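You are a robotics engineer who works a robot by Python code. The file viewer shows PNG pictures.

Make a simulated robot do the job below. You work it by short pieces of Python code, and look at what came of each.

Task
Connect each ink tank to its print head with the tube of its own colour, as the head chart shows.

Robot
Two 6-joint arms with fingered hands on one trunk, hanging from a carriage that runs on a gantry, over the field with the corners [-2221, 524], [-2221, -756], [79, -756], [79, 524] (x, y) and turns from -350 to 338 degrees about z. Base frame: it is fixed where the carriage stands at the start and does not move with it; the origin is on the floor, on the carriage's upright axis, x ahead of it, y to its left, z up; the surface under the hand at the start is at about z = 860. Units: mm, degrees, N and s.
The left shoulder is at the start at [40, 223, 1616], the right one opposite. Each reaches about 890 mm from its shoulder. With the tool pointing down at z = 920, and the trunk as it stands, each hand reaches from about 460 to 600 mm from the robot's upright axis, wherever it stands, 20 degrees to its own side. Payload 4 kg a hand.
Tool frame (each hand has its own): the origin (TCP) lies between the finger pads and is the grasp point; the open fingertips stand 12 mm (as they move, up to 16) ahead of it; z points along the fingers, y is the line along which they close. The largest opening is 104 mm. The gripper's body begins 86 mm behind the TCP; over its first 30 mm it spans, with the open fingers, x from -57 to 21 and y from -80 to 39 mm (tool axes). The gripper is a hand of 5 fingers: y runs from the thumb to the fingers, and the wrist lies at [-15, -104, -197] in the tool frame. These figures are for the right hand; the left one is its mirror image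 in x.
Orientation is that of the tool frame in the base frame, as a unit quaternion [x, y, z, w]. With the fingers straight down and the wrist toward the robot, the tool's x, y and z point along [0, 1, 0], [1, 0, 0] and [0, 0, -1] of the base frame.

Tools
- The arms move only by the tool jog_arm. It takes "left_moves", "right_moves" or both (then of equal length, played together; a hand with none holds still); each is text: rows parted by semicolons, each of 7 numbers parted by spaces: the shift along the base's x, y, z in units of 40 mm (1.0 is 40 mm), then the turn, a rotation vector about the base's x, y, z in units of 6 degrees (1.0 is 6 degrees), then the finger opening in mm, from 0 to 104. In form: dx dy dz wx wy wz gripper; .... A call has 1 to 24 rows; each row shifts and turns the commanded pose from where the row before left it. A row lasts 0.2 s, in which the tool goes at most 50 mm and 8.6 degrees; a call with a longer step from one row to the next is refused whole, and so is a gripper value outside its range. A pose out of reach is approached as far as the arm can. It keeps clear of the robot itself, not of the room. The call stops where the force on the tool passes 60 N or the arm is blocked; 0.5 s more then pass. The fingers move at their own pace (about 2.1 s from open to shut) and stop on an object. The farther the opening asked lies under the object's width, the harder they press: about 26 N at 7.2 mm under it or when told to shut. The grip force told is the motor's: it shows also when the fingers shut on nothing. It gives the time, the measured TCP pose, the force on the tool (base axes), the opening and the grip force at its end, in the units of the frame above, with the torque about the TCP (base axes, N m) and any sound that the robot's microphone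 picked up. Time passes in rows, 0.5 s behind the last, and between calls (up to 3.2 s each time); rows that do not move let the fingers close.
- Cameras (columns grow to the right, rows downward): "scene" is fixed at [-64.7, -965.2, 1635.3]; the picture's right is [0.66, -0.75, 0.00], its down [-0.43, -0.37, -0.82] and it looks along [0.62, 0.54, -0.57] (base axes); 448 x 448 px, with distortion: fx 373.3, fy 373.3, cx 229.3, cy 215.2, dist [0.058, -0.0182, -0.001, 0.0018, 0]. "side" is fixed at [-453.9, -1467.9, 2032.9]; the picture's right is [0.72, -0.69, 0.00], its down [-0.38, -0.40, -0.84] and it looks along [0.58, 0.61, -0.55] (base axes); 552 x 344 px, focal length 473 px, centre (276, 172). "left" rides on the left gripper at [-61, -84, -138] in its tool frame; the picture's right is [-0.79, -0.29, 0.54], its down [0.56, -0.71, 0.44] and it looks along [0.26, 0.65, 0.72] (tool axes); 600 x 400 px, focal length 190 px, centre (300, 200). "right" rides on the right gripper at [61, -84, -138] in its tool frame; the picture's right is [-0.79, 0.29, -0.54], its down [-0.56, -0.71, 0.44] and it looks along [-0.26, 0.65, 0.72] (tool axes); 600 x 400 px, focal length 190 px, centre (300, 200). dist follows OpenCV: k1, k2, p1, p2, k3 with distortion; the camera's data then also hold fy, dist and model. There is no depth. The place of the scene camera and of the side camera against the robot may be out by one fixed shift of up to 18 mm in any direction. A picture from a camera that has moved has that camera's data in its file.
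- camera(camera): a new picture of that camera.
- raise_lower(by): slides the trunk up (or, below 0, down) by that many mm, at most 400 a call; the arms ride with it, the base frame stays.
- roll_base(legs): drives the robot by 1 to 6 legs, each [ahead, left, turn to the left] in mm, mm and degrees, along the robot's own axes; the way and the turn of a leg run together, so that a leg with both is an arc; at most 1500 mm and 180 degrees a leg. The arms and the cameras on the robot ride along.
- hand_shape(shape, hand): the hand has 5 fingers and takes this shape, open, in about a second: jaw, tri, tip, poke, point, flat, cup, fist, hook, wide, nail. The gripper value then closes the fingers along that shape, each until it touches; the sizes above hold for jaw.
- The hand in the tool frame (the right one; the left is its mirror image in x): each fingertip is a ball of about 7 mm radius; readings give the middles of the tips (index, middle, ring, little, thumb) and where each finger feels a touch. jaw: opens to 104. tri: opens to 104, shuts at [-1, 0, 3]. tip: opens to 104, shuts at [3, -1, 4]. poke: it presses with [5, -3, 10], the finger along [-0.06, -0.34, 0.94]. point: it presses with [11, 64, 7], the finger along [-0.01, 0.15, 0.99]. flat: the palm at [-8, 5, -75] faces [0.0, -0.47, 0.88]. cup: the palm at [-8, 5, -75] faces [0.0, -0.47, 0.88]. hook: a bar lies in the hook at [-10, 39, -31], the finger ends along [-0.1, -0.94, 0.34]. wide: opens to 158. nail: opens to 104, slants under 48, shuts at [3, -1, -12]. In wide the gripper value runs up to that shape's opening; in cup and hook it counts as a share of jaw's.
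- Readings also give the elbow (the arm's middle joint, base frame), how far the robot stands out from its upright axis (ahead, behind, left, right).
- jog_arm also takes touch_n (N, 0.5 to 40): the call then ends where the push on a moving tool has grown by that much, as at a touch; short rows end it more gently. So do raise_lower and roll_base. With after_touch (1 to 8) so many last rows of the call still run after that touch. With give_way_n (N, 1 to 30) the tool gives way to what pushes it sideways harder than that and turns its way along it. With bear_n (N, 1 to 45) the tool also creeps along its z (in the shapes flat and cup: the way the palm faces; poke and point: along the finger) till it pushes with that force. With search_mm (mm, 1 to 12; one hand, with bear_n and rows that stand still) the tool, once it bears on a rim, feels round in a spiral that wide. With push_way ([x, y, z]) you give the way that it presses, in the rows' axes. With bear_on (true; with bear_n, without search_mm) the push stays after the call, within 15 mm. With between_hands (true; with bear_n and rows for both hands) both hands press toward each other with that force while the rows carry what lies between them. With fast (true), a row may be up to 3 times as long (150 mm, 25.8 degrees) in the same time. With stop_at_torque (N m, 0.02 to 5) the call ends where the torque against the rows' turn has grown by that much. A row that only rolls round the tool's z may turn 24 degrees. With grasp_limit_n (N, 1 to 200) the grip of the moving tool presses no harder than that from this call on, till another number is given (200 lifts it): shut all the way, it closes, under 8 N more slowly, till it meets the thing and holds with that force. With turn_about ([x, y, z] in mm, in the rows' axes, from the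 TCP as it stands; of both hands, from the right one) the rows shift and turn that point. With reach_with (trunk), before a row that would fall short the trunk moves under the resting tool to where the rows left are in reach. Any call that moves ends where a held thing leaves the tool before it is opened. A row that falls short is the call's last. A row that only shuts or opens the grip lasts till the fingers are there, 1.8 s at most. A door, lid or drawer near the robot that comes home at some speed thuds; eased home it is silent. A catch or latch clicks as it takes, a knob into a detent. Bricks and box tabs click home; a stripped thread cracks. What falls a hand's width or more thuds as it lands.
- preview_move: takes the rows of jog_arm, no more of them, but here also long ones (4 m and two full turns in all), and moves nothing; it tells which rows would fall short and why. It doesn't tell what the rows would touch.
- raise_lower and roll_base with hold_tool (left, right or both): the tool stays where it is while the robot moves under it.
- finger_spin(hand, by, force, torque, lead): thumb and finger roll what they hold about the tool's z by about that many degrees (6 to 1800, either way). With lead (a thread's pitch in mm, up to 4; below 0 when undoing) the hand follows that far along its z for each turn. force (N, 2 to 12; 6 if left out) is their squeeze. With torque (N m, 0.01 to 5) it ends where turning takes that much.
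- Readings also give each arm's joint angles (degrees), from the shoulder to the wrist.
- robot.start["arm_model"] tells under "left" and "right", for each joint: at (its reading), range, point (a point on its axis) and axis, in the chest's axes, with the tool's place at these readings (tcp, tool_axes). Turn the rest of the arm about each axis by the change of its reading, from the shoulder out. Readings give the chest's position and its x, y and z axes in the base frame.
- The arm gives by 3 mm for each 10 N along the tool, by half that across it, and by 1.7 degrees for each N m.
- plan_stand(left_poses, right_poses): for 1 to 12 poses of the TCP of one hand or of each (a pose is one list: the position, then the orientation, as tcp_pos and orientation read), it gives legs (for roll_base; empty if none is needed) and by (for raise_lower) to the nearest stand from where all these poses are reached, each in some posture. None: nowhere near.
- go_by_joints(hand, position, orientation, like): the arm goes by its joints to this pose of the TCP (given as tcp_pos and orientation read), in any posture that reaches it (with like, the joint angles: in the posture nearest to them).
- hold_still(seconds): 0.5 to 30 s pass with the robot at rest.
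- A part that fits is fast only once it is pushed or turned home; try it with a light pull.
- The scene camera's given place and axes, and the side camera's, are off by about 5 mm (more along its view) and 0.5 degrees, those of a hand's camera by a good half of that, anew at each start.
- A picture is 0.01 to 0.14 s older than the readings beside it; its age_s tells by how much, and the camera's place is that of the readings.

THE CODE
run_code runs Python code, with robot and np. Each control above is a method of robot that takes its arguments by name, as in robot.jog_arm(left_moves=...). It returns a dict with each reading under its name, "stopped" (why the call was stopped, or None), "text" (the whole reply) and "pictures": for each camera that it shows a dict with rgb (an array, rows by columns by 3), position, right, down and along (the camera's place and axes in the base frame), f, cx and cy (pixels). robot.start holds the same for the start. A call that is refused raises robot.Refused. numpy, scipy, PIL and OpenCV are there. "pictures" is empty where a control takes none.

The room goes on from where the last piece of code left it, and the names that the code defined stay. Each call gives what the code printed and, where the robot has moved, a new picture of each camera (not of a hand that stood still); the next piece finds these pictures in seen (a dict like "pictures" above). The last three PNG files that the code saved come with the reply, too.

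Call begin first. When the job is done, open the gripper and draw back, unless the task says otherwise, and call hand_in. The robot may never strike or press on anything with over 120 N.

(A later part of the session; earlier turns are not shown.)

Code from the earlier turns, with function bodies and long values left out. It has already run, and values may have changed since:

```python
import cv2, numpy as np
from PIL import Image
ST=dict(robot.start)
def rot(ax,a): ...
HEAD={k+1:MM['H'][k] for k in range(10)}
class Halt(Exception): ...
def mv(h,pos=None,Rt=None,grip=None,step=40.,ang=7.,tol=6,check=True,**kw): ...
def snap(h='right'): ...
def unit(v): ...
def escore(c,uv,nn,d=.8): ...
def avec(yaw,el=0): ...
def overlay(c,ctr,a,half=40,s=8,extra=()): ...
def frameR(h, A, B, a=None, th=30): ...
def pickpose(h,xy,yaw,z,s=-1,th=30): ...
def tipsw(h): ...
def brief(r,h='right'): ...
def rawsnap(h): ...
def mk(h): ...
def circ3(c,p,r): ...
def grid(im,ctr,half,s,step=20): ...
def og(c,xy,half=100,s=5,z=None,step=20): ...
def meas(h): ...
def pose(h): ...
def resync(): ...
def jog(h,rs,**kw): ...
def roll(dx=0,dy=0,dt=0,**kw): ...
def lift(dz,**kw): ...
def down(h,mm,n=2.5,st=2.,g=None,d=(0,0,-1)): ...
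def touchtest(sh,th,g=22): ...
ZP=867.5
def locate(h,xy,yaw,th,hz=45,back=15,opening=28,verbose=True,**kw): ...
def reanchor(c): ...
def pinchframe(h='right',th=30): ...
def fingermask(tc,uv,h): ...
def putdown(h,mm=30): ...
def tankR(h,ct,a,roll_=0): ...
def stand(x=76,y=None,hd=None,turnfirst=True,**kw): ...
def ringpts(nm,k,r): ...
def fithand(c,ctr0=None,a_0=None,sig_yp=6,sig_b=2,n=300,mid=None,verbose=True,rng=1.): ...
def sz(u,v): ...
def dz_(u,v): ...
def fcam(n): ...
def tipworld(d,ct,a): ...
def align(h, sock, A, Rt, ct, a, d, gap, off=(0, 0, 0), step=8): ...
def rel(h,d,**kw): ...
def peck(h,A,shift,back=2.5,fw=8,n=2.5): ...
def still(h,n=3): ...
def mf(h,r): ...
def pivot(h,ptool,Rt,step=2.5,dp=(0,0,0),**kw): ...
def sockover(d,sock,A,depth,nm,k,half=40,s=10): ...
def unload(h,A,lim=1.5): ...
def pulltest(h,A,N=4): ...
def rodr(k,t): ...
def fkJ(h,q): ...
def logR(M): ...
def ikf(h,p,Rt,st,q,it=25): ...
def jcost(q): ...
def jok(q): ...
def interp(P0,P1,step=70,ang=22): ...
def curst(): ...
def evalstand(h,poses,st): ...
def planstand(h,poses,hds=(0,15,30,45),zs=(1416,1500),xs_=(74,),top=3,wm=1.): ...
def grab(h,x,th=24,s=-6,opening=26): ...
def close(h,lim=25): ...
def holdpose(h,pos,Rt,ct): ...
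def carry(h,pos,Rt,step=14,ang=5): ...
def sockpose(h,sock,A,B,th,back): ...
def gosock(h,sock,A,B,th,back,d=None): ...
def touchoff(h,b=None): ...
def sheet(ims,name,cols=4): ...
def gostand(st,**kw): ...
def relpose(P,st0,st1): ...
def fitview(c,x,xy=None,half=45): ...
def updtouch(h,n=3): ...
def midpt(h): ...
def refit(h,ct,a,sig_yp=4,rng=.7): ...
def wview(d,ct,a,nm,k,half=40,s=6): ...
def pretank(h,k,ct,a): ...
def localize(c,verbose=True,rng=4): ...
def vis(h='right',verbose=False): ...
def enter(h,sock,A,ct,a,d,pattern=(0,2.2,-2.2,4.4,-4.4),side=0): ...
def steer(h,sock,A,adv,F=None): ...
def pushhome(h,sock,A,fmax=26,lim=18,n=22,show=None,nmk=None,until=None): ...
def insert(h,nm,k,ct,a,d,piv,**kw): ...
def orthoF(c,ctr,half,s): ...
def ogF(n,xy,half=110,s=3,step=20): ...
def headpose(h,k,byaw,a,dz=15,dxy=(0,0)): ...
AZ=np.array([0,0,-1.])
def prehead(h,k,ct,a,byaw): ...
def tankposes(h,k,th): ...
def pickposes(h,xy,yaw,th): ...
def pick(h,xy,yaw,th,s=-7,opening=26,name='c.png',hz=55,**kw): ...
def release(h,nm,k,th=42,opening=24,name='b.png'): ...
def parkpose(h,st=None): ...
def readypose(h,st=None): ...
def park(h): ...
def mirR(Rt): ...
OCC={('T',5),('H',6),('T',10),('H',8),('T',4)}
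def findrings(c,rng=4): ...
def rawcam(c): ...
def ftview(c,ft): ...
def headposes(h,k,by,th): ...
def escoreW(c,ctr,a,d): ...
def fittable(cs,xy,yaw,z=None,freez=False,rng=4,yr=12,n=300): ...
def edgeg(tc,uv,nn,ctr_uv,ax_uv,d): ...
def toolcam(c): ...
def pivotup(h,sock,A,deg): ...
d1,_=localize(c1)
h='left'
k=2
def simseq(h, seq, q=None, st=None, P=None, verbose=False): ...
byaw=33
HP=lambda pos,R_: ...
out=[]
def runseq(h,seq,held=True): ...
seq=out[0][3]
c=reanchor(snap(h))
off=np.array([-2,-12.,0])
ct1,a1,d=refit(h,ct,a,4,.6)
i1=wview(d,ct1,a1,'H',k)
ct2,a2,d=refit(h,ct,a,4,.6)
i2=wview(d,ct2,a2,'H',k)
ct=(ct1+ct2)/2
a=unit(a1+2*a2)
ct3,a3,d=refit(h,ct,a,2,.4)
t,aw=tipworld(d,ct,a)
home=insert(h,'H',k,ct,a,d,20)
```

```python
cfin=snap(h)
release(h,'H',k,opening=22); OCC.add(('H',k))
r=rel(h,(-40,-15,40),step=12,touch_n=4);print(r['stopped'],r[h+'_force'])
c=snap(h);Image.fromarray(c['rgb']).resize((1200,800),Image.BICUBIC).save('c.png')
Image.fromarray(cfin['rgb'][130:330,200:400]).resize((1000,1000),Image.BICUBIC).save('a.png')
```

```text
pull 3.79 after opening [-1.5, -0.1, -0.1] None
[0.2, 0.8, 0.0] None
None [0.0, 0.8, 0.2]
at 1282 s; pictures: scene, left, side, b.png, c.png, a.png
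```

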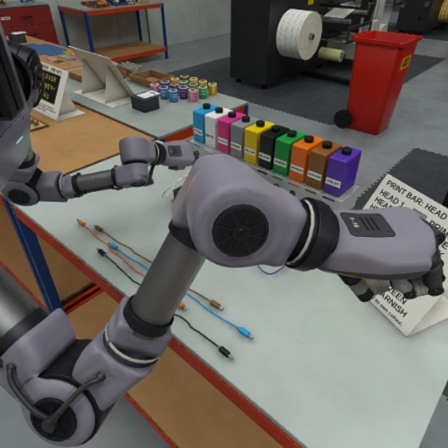

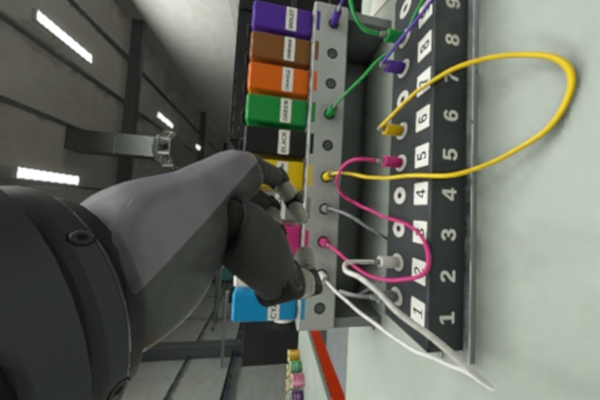

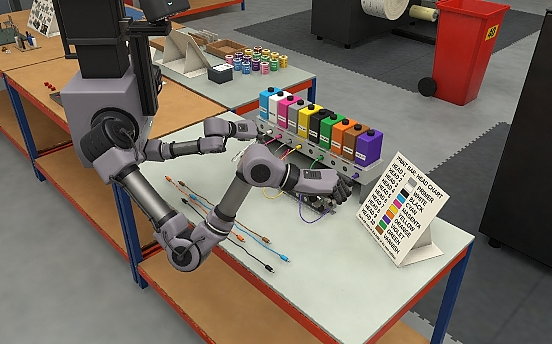

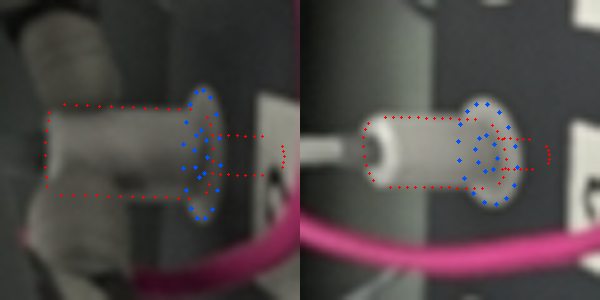

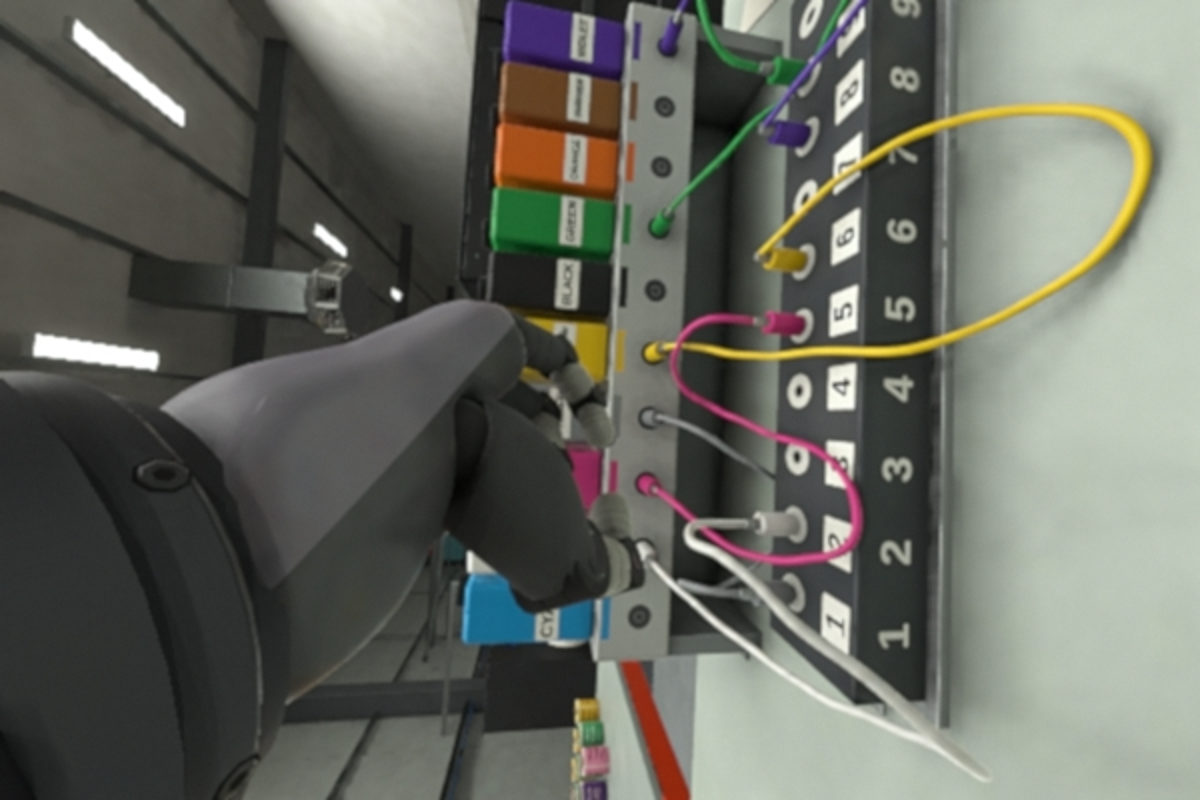

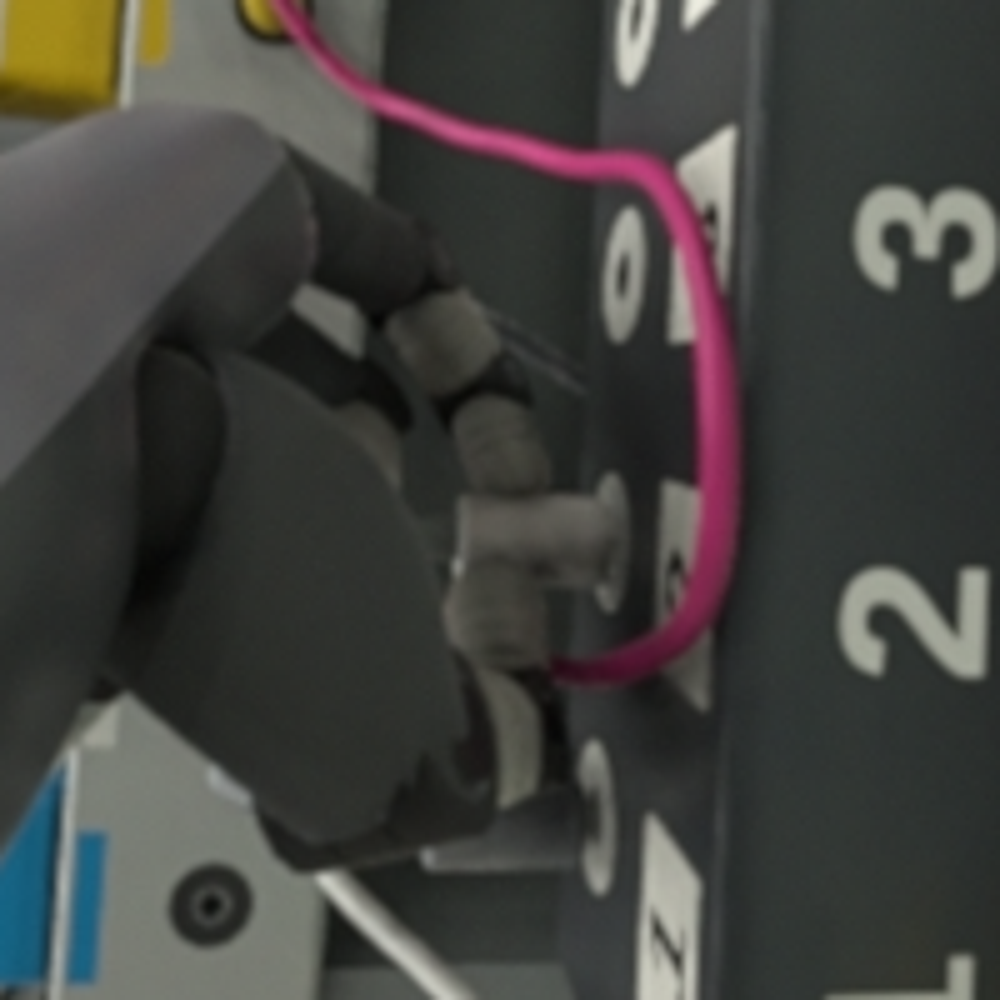

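```python
tc=toolcam(cfin)
def rayx(u,v,x0):
    w=tc['along']+tc['right']*(u-tc['cx'])/tc['f']+tc['down']*(v-tc['cy'])/tc['f'];return tc['position']+w*(x0-tc['position'][0])/w[0]
FM={n:rayx(*t) for n,t in dict(it=(300,221,-7),dip=(297,206,-8),pip=(285,187,-9.5),mcp=(256,168,-11),tt=(299,251,1),tip_=(303,280,0),tm=(268,278,0)).items()}
print({n:np.round(v).tolist() for n,v in FM.items()})
def clear(byaw,th,hp,opn=0):
    a_=pinchframe('left',th)[1];Rh=frameR('left',AZ,avec(byaw),a_);pc=pinchframe('left')[0];out=[]
    for segs,r in (((('it','dip'),('dip','pip'),('pip','mcp')),8.5),((('tt','tip_'),('tip_','tm')),10.5)):
        pts=np.array([FM[s0]+(FM[s1]-FM[s0])*t for s0,s1 in segs for t in np.linspace(0,1,12)]);W=(pts-pc)@Rh.T+[0,0,hp];m=99
        for sy in (-46,46):
            rho=np.hypot(W[:,0],W[:,1]-sy)
            for rr,ht in ((7.5,26.5),(3.5,37)):
                m=min(m,(np.hypot(np.maximum(rho-rr,0),np.maximum(W[:,2]-ht,0))-r).min())
        out.append(round(m,1))
    return out
for by in (-60,-45,-30,-15,0,10,15,20,25,30,40,50,60,75,90):
    print(by,'entry',clear(by,22,25),'mid',clear(by,32,22),'final',clear(by,42,18),'final hi',clear(by,42,21),'steep',clear(by,52,19))
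```

```text
{'it': [-7.0, 10.0, -15.0], 'dip': [-8.0, 29.0, -11.0], 'pip': [-10.0, 44.0, -26.0], 'mcp': [-11.0, 33.0, -68.0], 'tt': [1.0, -16.0, -18.0], 'tip_': [0.0, -41.0, -28.0], 'tm': [0.0, -44.0, -63.0]}
-60 entry [np.float64(22.5), np.float64(2.5)] mid [np.float64(22.2), np.float64(4.3)] final [np.float64(22.0), np.float64(5.9)] final hi [np.float64(22.0), np.float64(7.0)] steep [np.float64(21.8), np.float64(9.7)]
-45 entry [np.float64(14.6), np.float64(-7.2)] mid [np.float64(14.2), np.float64(-5.5)] final [np.float64(14.0), np.float64(-4.5)] final hi [np.float64(14.0), np.float64(-4.2)] steep [np.float64(13.8), np.float64(-1.6)]
-30 entry [np.float64(7.0), np.float64(-10.5)] mid [np.float64(6.6), np.float64(-10.5)] final [np.float64(6.4), np.float64(-10.5)] final hi [np.float64(6.4), np.float64(-10.5)] steep [np.float64(6.3), np.float64(-10.5)]
-15 entry [np.float64(0.9), np.float64(-10.5)] mid [np.float64(0.1), np.float64(-10.5)] final [np.float64(-0.6), np.float64(-10.5)] final hi [np.float64(-0.6), np.float64(-10.5)] steep [np.float64(-1.6), np.float64(-10.5)]
0 entry [np.float64(-4.0), np.float64(-0.6)] mid [np.float64(-6.0), np.float64(-0.8)] final [np.float64(-8.3), np.float64(-1.4)] final hi [np.float64(-6.6), np.float64(-1.4)] steep [np.float64(-8.0), np.float64(-2.5)]
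10 entry [np.float64(-8.5), np.float64(6.3)] mid [np.float64(-8.5), np.float64(6.1)] final [np.float64(-8.5), np.float64(5.4)] final hi [np.float64(-8.5), np.float64(5.4)] steep [np.float64(-8.5), np.float64(4.5)]
15 entry [np.float64(-8.5), np.float64(9.5)] mid [np.float64(-8.5), np.float64(9.2)] final [np.float64(-8.5), np.float64(8.6)] final hi [np.float64(-8.5), np.float64(8.6)] steep [np.float64(-7.3), np.float64(7.7)]
20 entry [np.float64(-8.5), np.float64(12.4)] mid [np.float64(-8.5), np.float64(12.1)] final [np.float64(-8.5), np.float64(11.5)] final hi [np.float64(-6.9), np.float64(11.5)] steep [np.float64(-5.6), np.float64(10.6)]
25 entry [np.float64(-8.5), np.float64(15.1)] mid [np.float64(-8.1), np.float64(14.8)] final [np.float64(-7.6), np.float64(14.2)] final hi [np.float64(-5.0), np.float64(14.2)] steep [np.float64(-2.8), np.float64(13.3)]
30 entry [np.float64(-7.4), np.float64(17.5)] mid [np.float64(-6.5), np.float64(17.2)] final [np.float64(-5.2), np.float64(16.6)] final hi [np.float64(-3.0), np.float64(16.6)] steep [np.float64(0.1), np.float64(15.8)]
40 entry [np.float64(-4.8), np.float64(21.5)] mid [np.float64(-2.6), np.float64(21.1)] final [np.float64(-0.7), np.float64(20.5)] final hi [np.float64(1.7), np.float64(20.5)] steep [np.float64(5.3), np.float64(19.8)]
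50 entry [np.float64(-0.7), np.float64(24.5)] mid [np.float64(1.9), np.float64(24.0)] final [np.float64(4.3), np.float64(23.4)] final hi [np.float64(6.6), np.float64(23.4)] steep [np.float64(10.9), np.float64(22.7)]
60 entry [np.float64(4.3), np.float64(27.3)] mid [np.float64(7.0), np.float64(26.8)] final [np.float64(9.7), np.float64(26.2)] final hi [np.float64(11.9), np.float64(26.2)] steep [np.float64(16.5), np.float64(25.4)]
75 entry [np.float64(13.7), np.float64(30.2)] mid [np.float64(16.0), np.float64(30.6)] final [np.float64(18.7), np.float64(30.3)] final hi [np.float64(20.7), np.float64(30.3)] steep [np.float64(25.2), np.float64(29.5)]
90 entry [np.float64(24.5), np.float64(25.5)] mid [np.float64(26.3), np.float64(26.3)] final [np.float64(28.5), np.float64(26.9)] final hi [np.float64(29.3), np.float64(26.9)] steep [np.float64(29.5), np.float64(27.6)]
at 1282 s; pictures: none, as the robot has not moved
```

```python
h='left'
mv(h,*readypose(h));print(ST[h+'_joint angles'])
st1=planstand(h,pickposes(h,(416,-493),272,24),hds=(-10,0,10),xs_=(74,0,-60),wm=.2,top=5)
st2=planstand(h,headposes(h,10,33,22),hds=(30,40,45),wm=.2,top=3)
st3=planstand(h,headposes(h,7,62,22),hds=(0,10,20,30),wm=.2,top=5)
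```

```text
[17.3, 22.9, 0.0, 112.3, 31.9, -78.9, 15.4]
0.33 [74.0, -750.0, 0.0, 1500.0] [[-27, 16, 119, 21, -52, 29], [-24, 12, 106, 23, -44, 22], [-20, 7, 94, 23, -37, 15], [-26, 9, 115, 18, -52, 25]]
0.33 [74.0, -750.0, 0.0, 1500.0] [[-27, 16, 119, 21, -52, 29], [-24, 12, 106, 23, -44, 22], [-20, 7, 94, 23, -37, 15], [-26, 9, 115, 18, -52, 25]]
0.33 [74.0, -750.0, 0.0, 1500.0] [[-27, 16, 119, 21, -52, 29], [-24, 12, 106, 23, -44, 22], [-20, 7, 94, 23, -37, 15], [-26, 9, 115, 18, -52, 25]]
0.33 [74.0, -750.0, 0.0, 1500.0] [[-27, 16, 119, 21, -52, 29], [-24, 12, 106, 23, -44, 22], [-20, 7, 94, 23, -37, 15], [-26, 9, 115, 18, -52, 25]]
0.34 [-60.0, -713.0, -10.0, 1416.0] [[-14, 23, 121, 20, -66, 47], [-14, 18, 110, 18, -57, 41], [-12, 11, 100, 14, -50, 35], [-12, 16, 118, 15, -66, 42]]
0.11 [74.0, -505.0, -40.0, 1416.0] [[-12, 6, 99, -72, -37, 17], [-5, 11, 74, -93, -34, 48], [-5, 10, 87, -46, -34, 14]]
0.11 [74.0, -505.0, -45.0, 1416.0] [[-17, 12, 102, -70, -43, 21], [-10, 15, 77, -87, -38, 48], [-10, 16, 89, -46, -38, 22]]
0.13 [74.0, -575.0, -40.0, 1416.0] [[-21, 18, 104, -67, -40, 25], [-13, 19, 78, -89, -33, 54], [-13, 20, 90, -42, -33, 22]]
0.15 [74.0, -572.0, -30.0, 1416.0] [[-10, 15, 96, -67, -56, 24], [-2, 15, 69, -81, -49, 46], [-4, 17, 82, -48, -48, 30]]
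0.17 [74.0, -642.0, -30.0, 1416.0] [[-18, 27, 98, -59, -58, 32], [-7, 23, 70, -76, -47, 51], [-10, 27, 83, -42, -45, 36]]
0.20 [74.0, -642.0, -20.0, 1416.0] [[-6, 15, 92, -66, -45, 21], [3, 14, 64, -87, -39, 49], [2, 15, 76, -47, -38, 23]]
0.20 [74.0, -712.0, -30.0, 1416.0] [[-27, 41, 97, -53, -58, 45], [-12, 31, 69, -73, -44, 58], [-16, 37, 80, -39, -40, 46]]
0.20 [74.0, -572.0, -30.0, 1500.0] [[-9, 13, 79, -79, -51, 42], [5, 13, 45, -99, -48, 69], [0, 15, 61, -66, -38, 52]]
at 1284 s; pictures: scene, left, side
```

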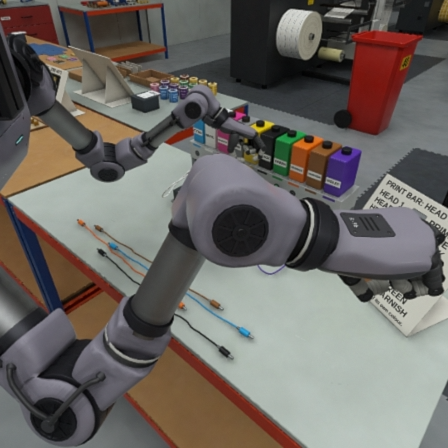

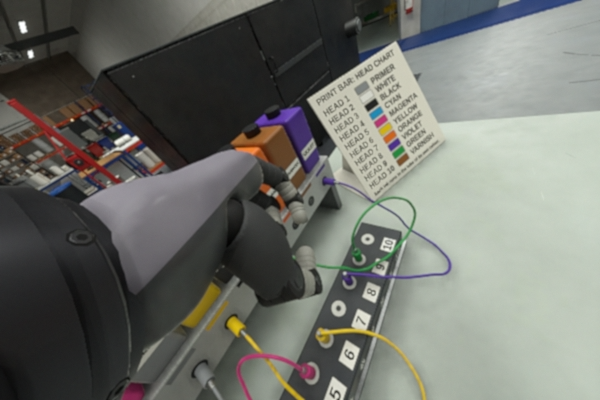

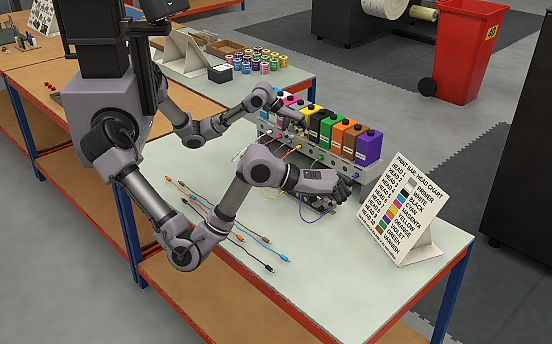

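```python
def onz(d,u,v,z):
    w=d['along']+d['right']*(u-d['cx'])/d['f']+d['down']*(v-d['cy'])/d['f'];return d['position']+w*(z-d['position'][2])/w[2]
print([np.round(onz(d1,u/2,v/2,0)).tolist() for u,v in ((1120,238),(925,197),(1165,218),(862,48))])
stand(74,-212,-5);stand(-40,-720,-5)
mv(h,*pickpose(h,(416,-493),272,ZP+120,s=-24,th=24),grip=21)
x,c=locate(h,(416,-493),272,24,hz=55,back=28,opening=21,rng=6)
Image.fromarray(og(c,(410,-480),half=70,s=6,step=10)).save('a.png');Image.fromarray(fitview(c,x)).save('b.png')
```

```text
[[-1566.0, -1700.0, 0.0], [-643.0, -1696.0, 0.0], [-1817.0, -1853.0, 0.0], [-357.0, -2385.0, 0.0]]
plug [ 412.5 -495.8  272.9] score 4.74
at 1292 s; pictures: scene, right, left, side, a.png, b.png
```

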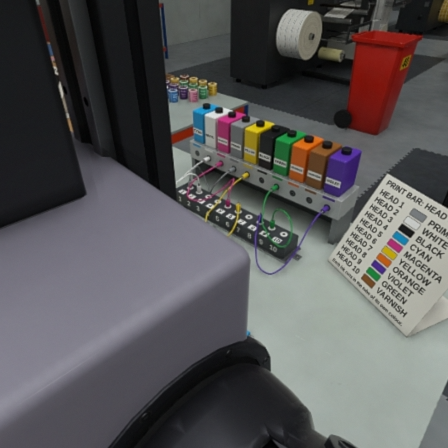

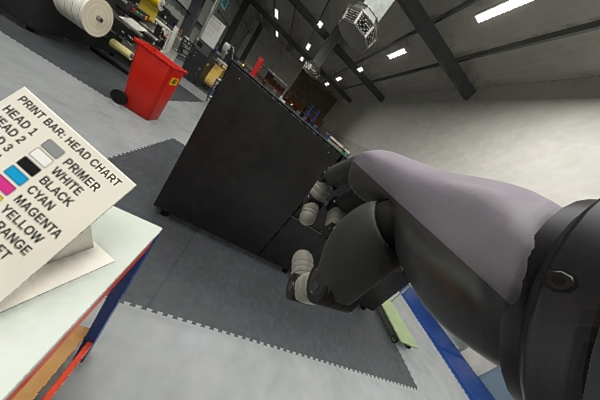

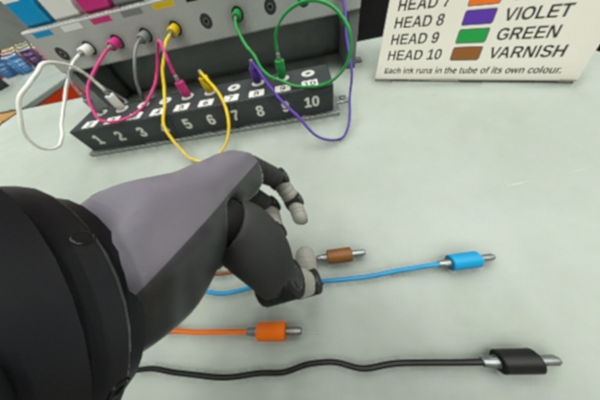

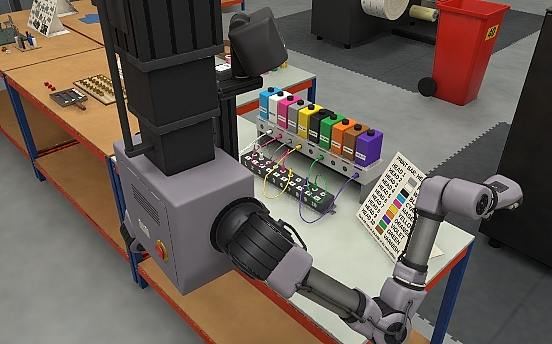

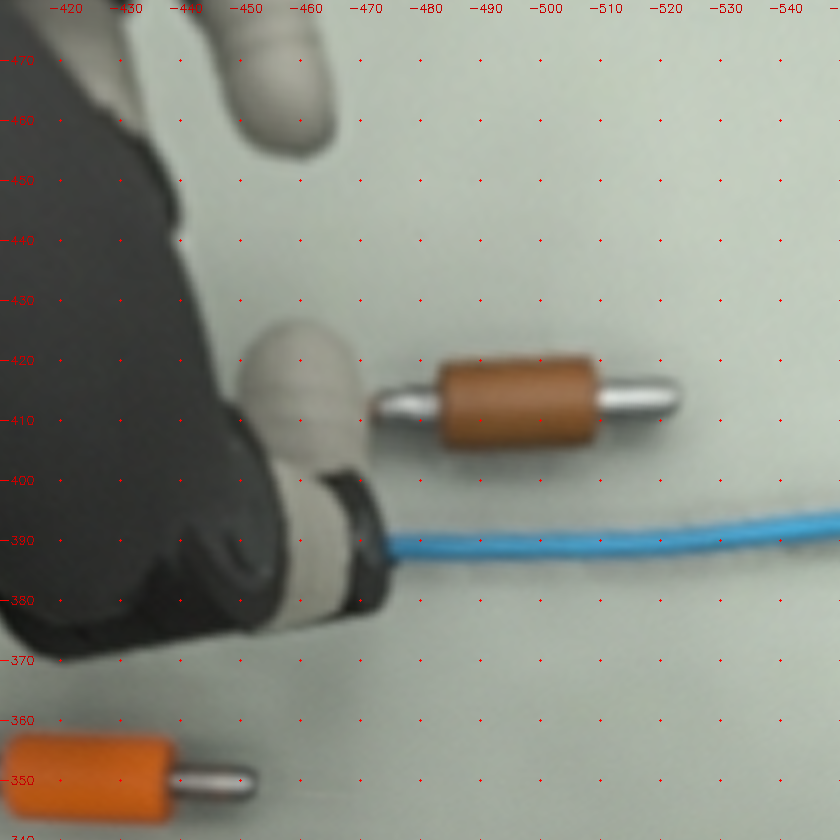

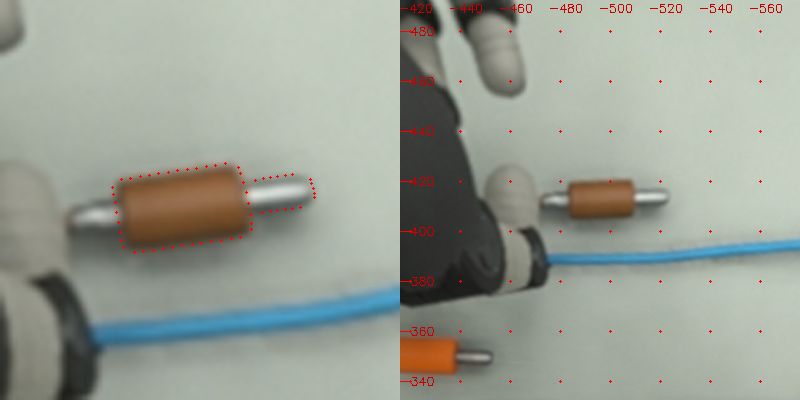

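```python
ct,a=pick(h,x[:2],x[2],25,s=-7,opening=20,rng=2,yr=4)
p,Rm=pose(h);carry(h,p+Rm@pinchframe(h)[0]+[25,0,90],Rm)
k=10;byaw=33
Rh=frameR(h,AZ,avec(byaw),a);R1=pose(h)[1]
def searchseq(h,mk,grid):
    out=[]
    import itertools
    for g in itertools.product(*grid):
        seq=mk(*g);cc,q=simseq(h,seq)
        if cc<1e8: out.append((cc,g,seq))
    out.sort(key=lambda t:t[0]);print([(round(o[0],1),o[1]) for o in out[:6]],len(out))
    if out: simseq(h,out[0][2],verbose=True);return out[0][2]
def mk(hd,y1,rz,xx):
    return [('mv',HP((500,-490,1020),rot('z',rz)@R1)),('ride',(74,-720,-5,1416)),('hold',(74,y1,-5,1416)),('hold',(74,y1,hd,1416)),('mv',HP((xx,-500,1065),Rh)),('hold',(74,y1,-42,1416)),('hold',(74,-570,-42,1416)),('mv',HP(HEAD[k]+[-40,-10,110],Rh)),('mv',HP(HEAD[k]+[0,0,22],Rh))]
seq=searchseq(h,mk,[(-20,-25,-30,-35),(-700,-660,-620,-580),(0,-20),(620,660)])
```

```text
plug [ 412.9 -495.6  272.5] score 4.65
down: tip heights [9.2 9.8] touch None ok True
heights at close [7.5 9.2]
{'tcp_pos': [414.5, -492.7, 871.4], 'force': [-0.2, 0.7, 0.5], 'mean force': [0.05, 0.16, -0.22], 'torque': [-0.03, -0.02, 0.0], 'grip_width': 8.3, 'grip_force': 25.5, 'touch': [[-5.2, 5.3, -11.9], None, None, None, [0.6, -8.5, -13.1]]} [[-7.6, 8.5, -13.2], [2.9, -13.2, -13.9]] []
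touch off [ 0.  -0.   0.8]
inhand ctr [ -5.4  -4.9 -10.6] a [-0.841, -0.396, 0.37] tip [-28.4 -15.7  -0.5] s 4.4 score 4.00 yaw -10.2 theta 21.5
[(np.float64(0.4), (-25, -660, -20, 660)), (np.float64(0.5), (-25, -620, -20, 660)), (np.float64(0.5), (-30, -620, -20, 660)), (np.float64(0.6), (-30, -620, -20, 620)), (np.float64(0.8), (-25, -660, -20, 620)), (np.float64(1.4), (-20, -660, -20, 660))] 12
mv [-40.0, -735.0, -6.0, 1418.0] [500.0, -492.0, 1007.0] [8, 22, 107, 39, -78, 19] 0.0
ride [74.0, -720.0, -5.0, 1416.0] [610.0, -470.0, 1005.0] [8, 22, 107, 39, -78, 19] 0.0
hold [74.0, -660.0, -5.0, 1416.0] [610.0, -470.0, 1005.0] [10, 10, 108, 28, -82, 17] 0.0
hold [74.0, -660.0, -25.0, 1416.0] [610.0, -470.0, 1005.0] [-29, 59, 121, 35, -42, 66] 0.0
mv [74.0, -660.0, -25.0, 1416.0] [671.0, -494.0, 1063.0] [-19, 18, 106, -74, -24, 36] 0.2
hold [74.0, -660.0, -42.0, 1416.0] [671.0, -494.0, 1063.0] [-44, 44, 112, -72, -55, 64] 0.4
hold [74.0, -570.0, -42.0, 1416.0] [671.0, -494.0, 1063.0] [-27, 21, 111, -75, -43, 41] 0.4
mv [74.0, -570.0, -42.0, 1416.0] [698.0, -495.0, 1026.0] [-23, 22, 100, -80, -41, 50] 0.4
mv [74.0, -570.0, -42.0, 1416.0] [738.0, -485.0, 938.0] [-15, 23, 77, -100, -37, 75] 0.4
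at 1304 s; pictures: scene, left, side, c.png
```

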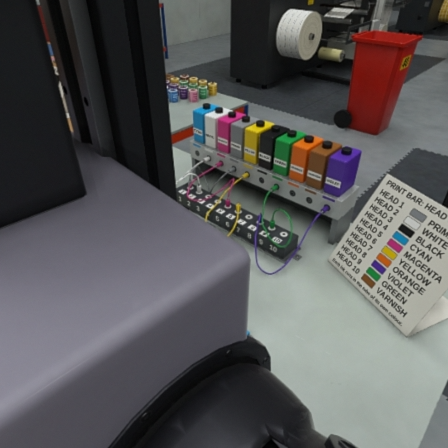

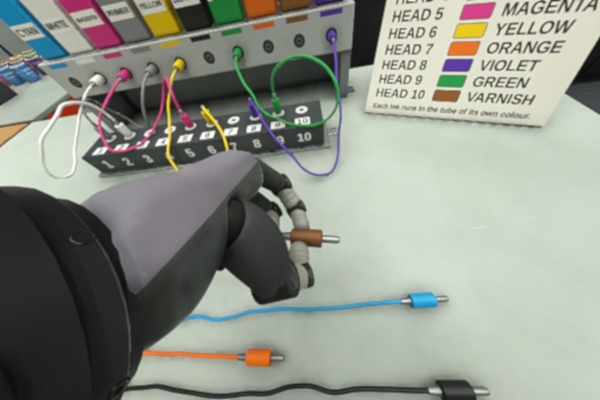

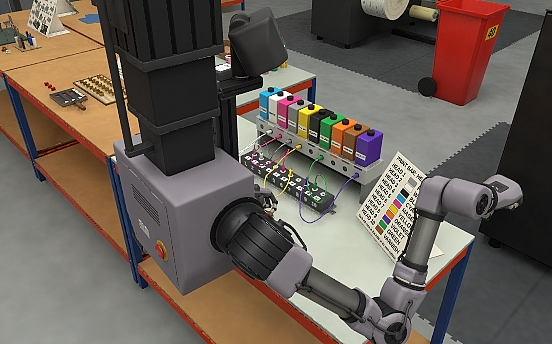

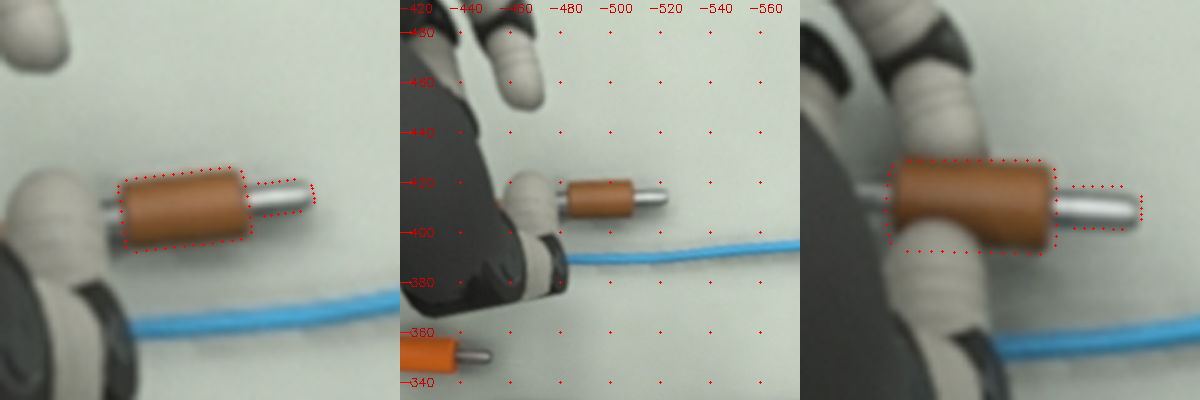

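```python
runseq(h,seq[:-2])
carry(h,HEAD[k]+[-50,-10,120],Rh)
print('toff',updtouch(h))
ct,a,d=refit(h,ct,a,6,1);Image.fromarray(wview(d,ct,a,'H',k)).save('a.png')
Image.fromarray(d['rgb']).resize((1200,800),Image.BICUBIC).save('b.png')
```

```text
mv [-40.0, -735.0, -6.0, 1418.0] [500.0, -492.0, 1007.0] [8.2, 22.8, 0.0, 106.3, 40.1, -77.4, 19.0] [0.2, -0.1, 0.6]
ride [71.0, -723.0, -6.0, 1418.0] [612.0, -476.0, 1007.0] [8.2, 22.8, 0.0, 106.3, 40.0, -77.3, 19.1] [-0.8, -0.1, -0.5]
hold [75.0, -661.0, -6.0, 1418.0] [610.0, -478.0, 1007.0] [9.7, 9.9, 0.0, 108.2, 28.1, -82.3, 17.5] [-1.2, -0.5, 0.2]
hold [74.0, -661.0, -25.0, 1418.0] [610.0, -477.0, 1006.0] [-27.1, 57.0, 0.0, 121.3, 36.2, -44.8, 62.1] [0.1, 0.4, -0.7]
mv [74.0, -661.0, -25.0, 1418.0] [672.0, -493.0, 1064.0] [-19.1, 19.0, 0.0, 105.4, -74.5, -23.4, 36.5] [-0.9, -0.5, 0.0]
hold [72.0, -668.0, -42.0, 1418.0] [672.0, -492.0, 1066.0] [-45.0, 45.4, 0.0, 111.5, -71.8, -56.1, 65.1] [-0.2, 0.1, 0.3]
hold [71.0, -565.0, -42.0, 1418.0] [670.0, -491.0, 1064.0] [-26.9, 19.8, 0.0, 110.6, -75.6, -42.5, 40.1] [0.1, 0.1, -0.6]
toff [-0.1 -0.   0.5]
inhand ctr [ -7.3  -5.6 -10. ] a [-0.844, -0.387, 0.37] tip [-30.3 -16.2   0.1] s 6.8 score 3.49 yaw -9.6 theta 21.5
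rings H10 T6 T8 T9  rms 0.06 tcp shift [0.3 0.9 1.1] rot [-0.03, 0.02, 0.15]
at 1325 s; pictures: scene, right, left, side, a.png, b.png
```

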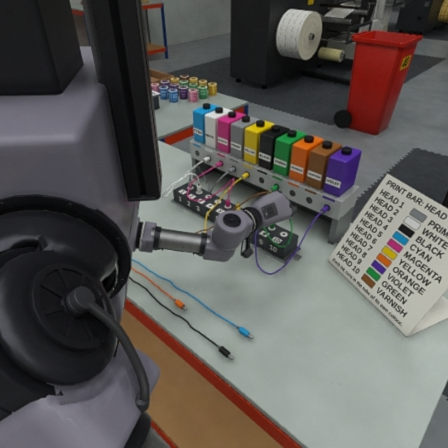

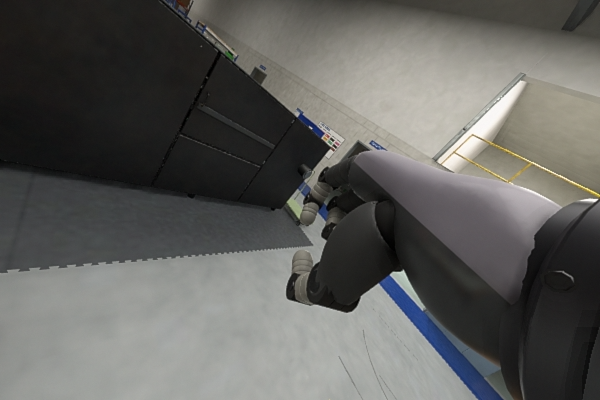

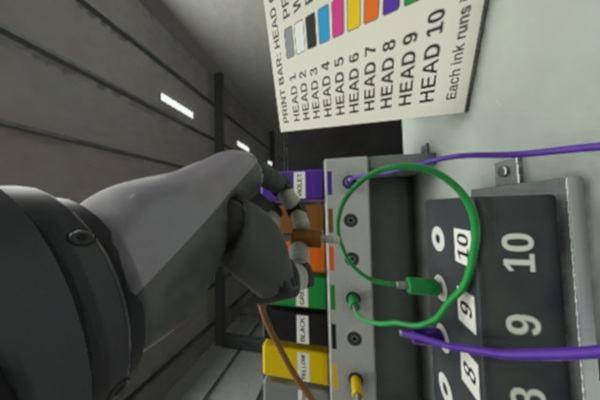

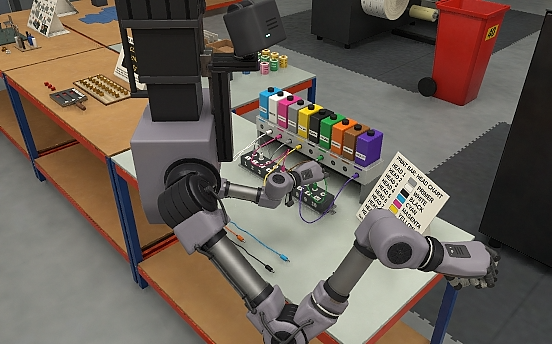

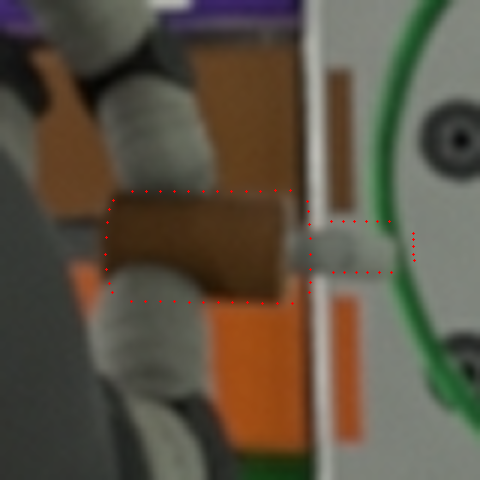

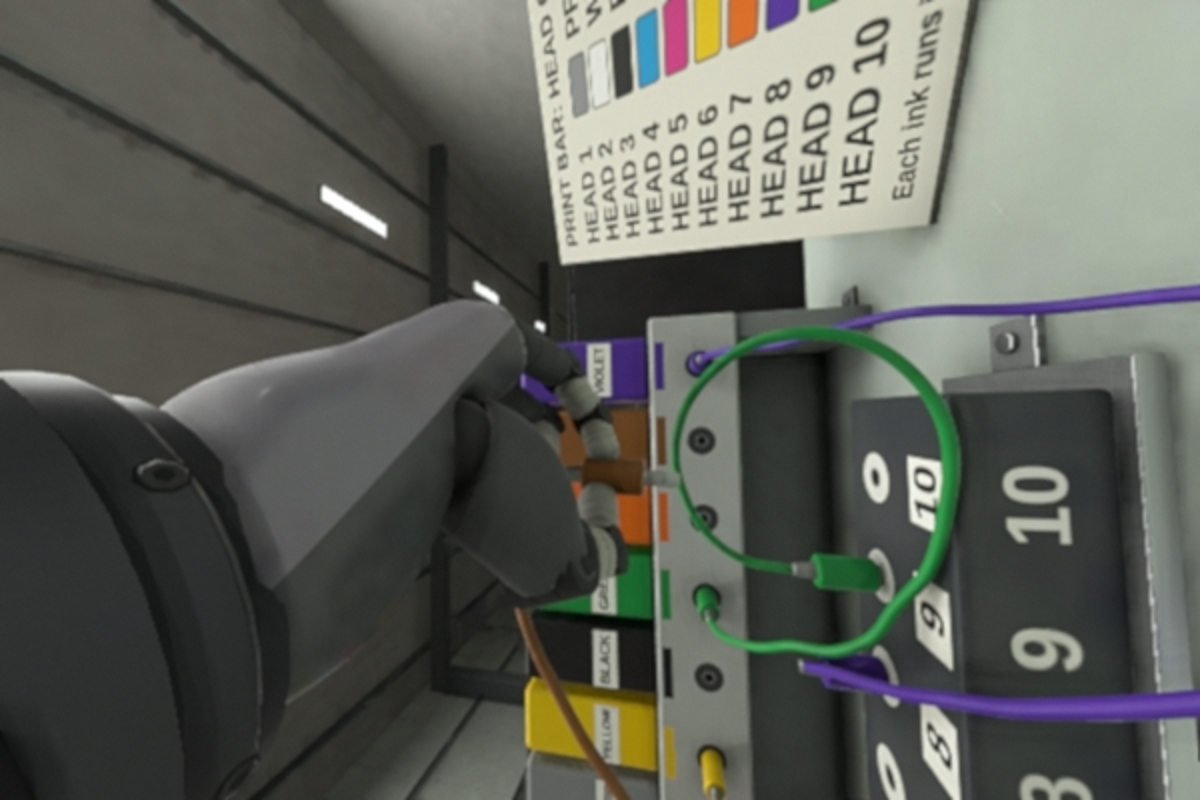

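```python
ct=np.array([-5.2,-4.9,-10.6]);a=unit(np.array([-0.83,-0.42,0.37]))
carry(h,HEAD[k]+[-45,-8,62],frameR(h,AZ,avec(byaw),a),step=10)
print('toff',updtouch(h),ST[h+'_fingertips'])
ct,a,d=refit(h,ct,a,6,1);Image.fromarray(wview(d,ct,a,'H',k)).save('a.png')
Image.fromarray(d['rgb']).resize((1200,800),Image.BICUBIC).save('b.png')
```

```text
toff [ 0.  -0.   0.3] [[-7.6, 8.5, -13.2], [10.0, -3.4, -58.0], [26.9, -4.7, -64.8], [42.7, -7.4, -70.7], [3.6, -12.3, -13.6]]
inhand ctr [ -5.6  -5.2 -10.6] a [-0.834, -0.408, 0.372] tip [-28.4 -16.4  -0.4] s 5.3 score 3.74 yaw -11.0 theta 21.7
rings T6 T8 T9  rms 0.05 tcp shift [-0.1  2.   2.3] rot [0.05, -0.12, 0.17]
at 1327 s; pictures: scene, left, side, a.png, b.png
```

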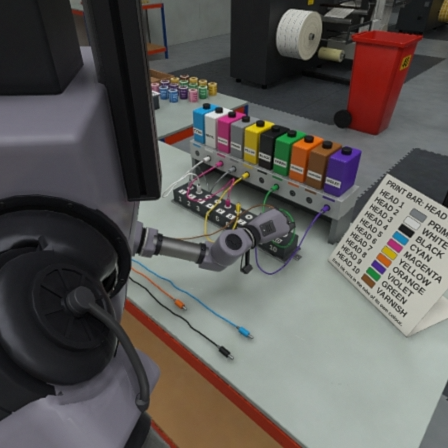

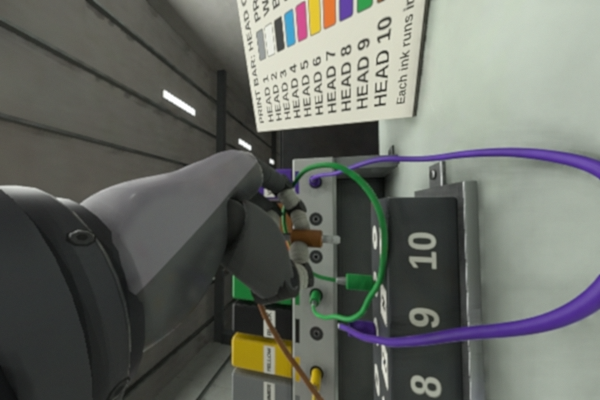

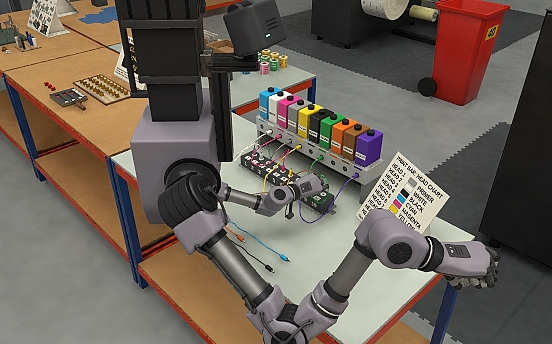

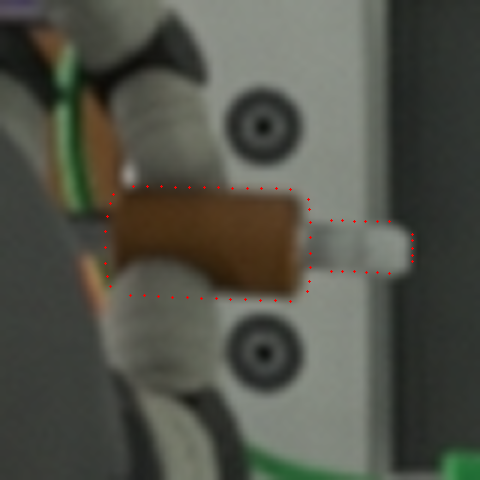

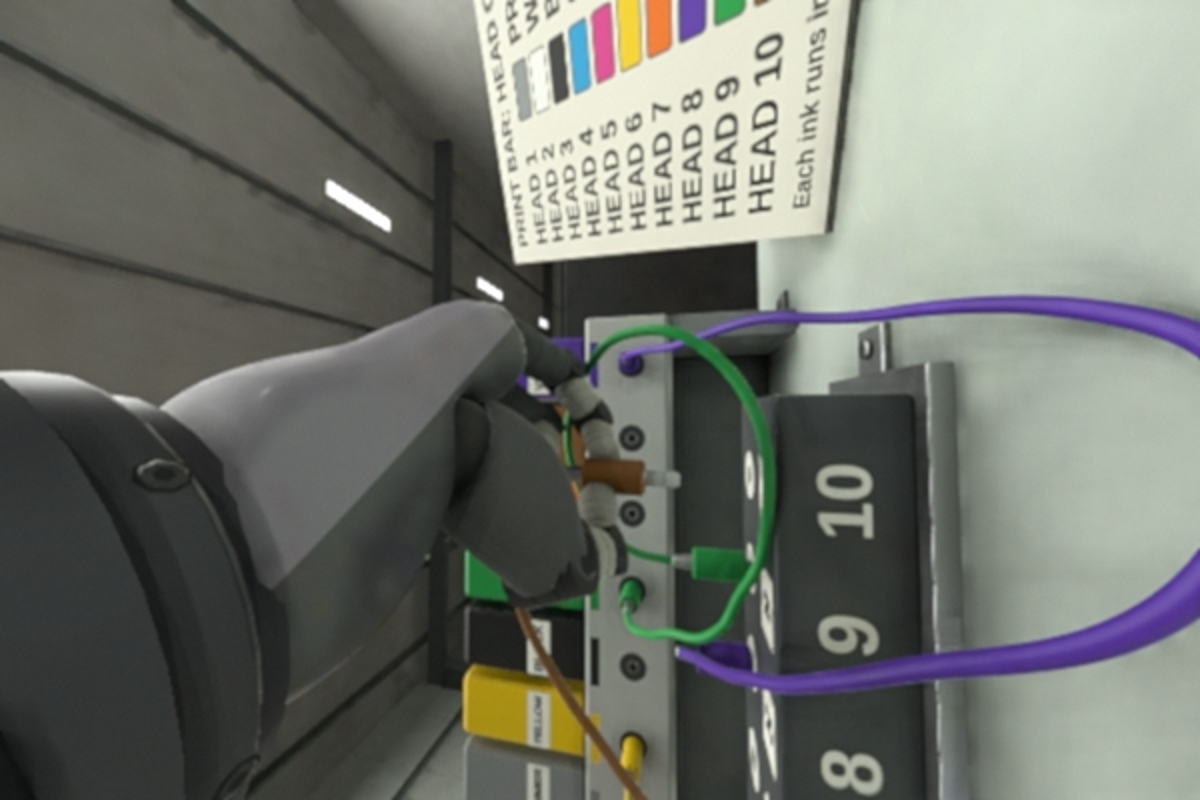

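```python
r=align(h,HEAD[k],AZ,frameR(h,AZ,avec(byaw),a),ct,a,d,22,step=6);print(r[h+'_force'])
ct,a,d=refit(h,ct,a,3,.5);i1=wview(d,ct,a,'H',k)
r=align(h,HEAD[k],AZ,frameR(h,AZ,avec(byaw),a),ct,a,d,11,step=6);print(r[h+'_force'])
ct,a,d=refit(h,ct,a,3,.5);t,aw=tipworld(d,ct,a);print(t-HEAD[k],aw,d['position'])
Image.fromarray(np.hstack([i1,wview(d,ct,a,'H',k)])).save('a.png')
```

```text
[-0.5, -0.2, -0.5]
inhand ctr [ -5.8  -5.3 -10.5] a [-0.829, -0.418, 0.371] tip [-28.4 -16.7  -0.3] s 5.6 score 4.01 yaw -11.5 theta 21.8
rings T6  rms 0.01 tcp shift [-0.3  2.3  1.7] rot [-0.03, 0.02, 0.08]
[0.4, 0.1, 0.6]
inhand ctr [ -5.7  -5.1 -10.5] a [-0.829, -0.417, 0.372] tip [-28.3 -16.5  -0.3] s 5.4 score 3.84 yaw -11.5 theta 21.8
rings T6  rms 0.01 tcp shift [0.2 1.2 2.2] rot [0.03, -0.01, -0.06]
[ 0.6 -1.  11.3] [ 0.  0. -1.] [ 570.6 -516.7  926.6]
at 1330 s; pictures: scene, left, side, a.png
```

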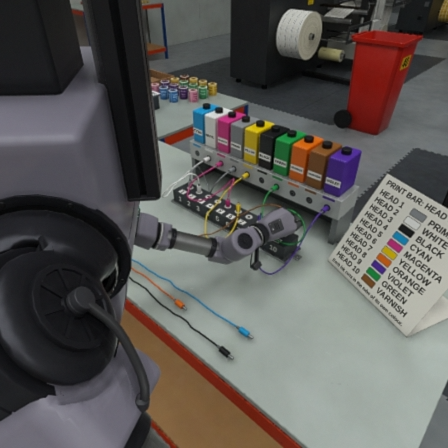

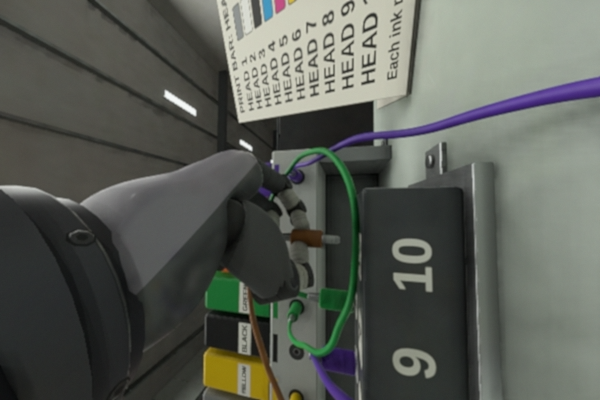

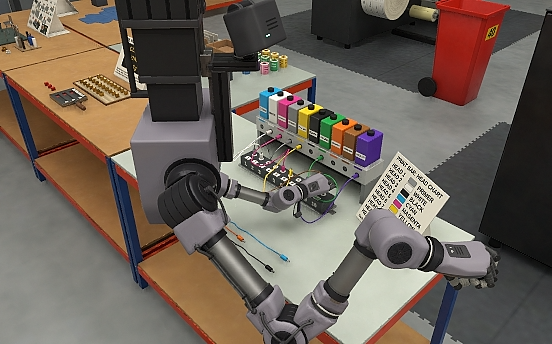

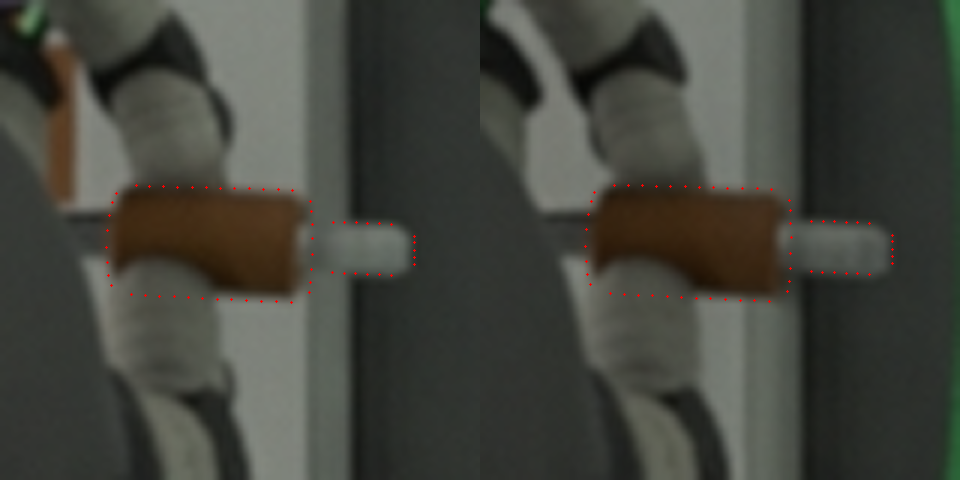

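```python
home=insert(h,'H',k,ct,a,d,22)
print(home,ST[h+'_touch'],ST[h+'_force'])
```

```text
try 0 depth 6.3 [-0.6, -0.1, -0.2] True
1N(0.8) b26.8 e2.2 | 4N(1.3) b26.9 e0.4 | 2N(0.8) b23.2 e1.0 | 4N(1.6) b23.5 e0.5 | 7N(2.1) b22.8 e0.7 -> F [-2.  -0.4  7.4] home False
pivoted; toff [-0.3 -0.1  1.6] [-0.7 -1.   0.9] back 21.6
!! heard: snap
1N(0.9) b21.4 e0.8 | 4N(1.6) b21.1 e1.5 | 6N(2.3) b21.1 e1.5 | 8N(2.6) b21.2 e1.2 | 11N(1.3) b20.1 e1.3 | 12N(2.3) b19.5 e0.7 -> F [ 3.  -1.2  9.1] home True
True [[-5.5, 3.9, -12.1], None, None, None, [1.2, -7.9, -11.8]] [3.0, -1.1, 8.8]
at 1349 s; pictures: scene, left, side, a.png
```

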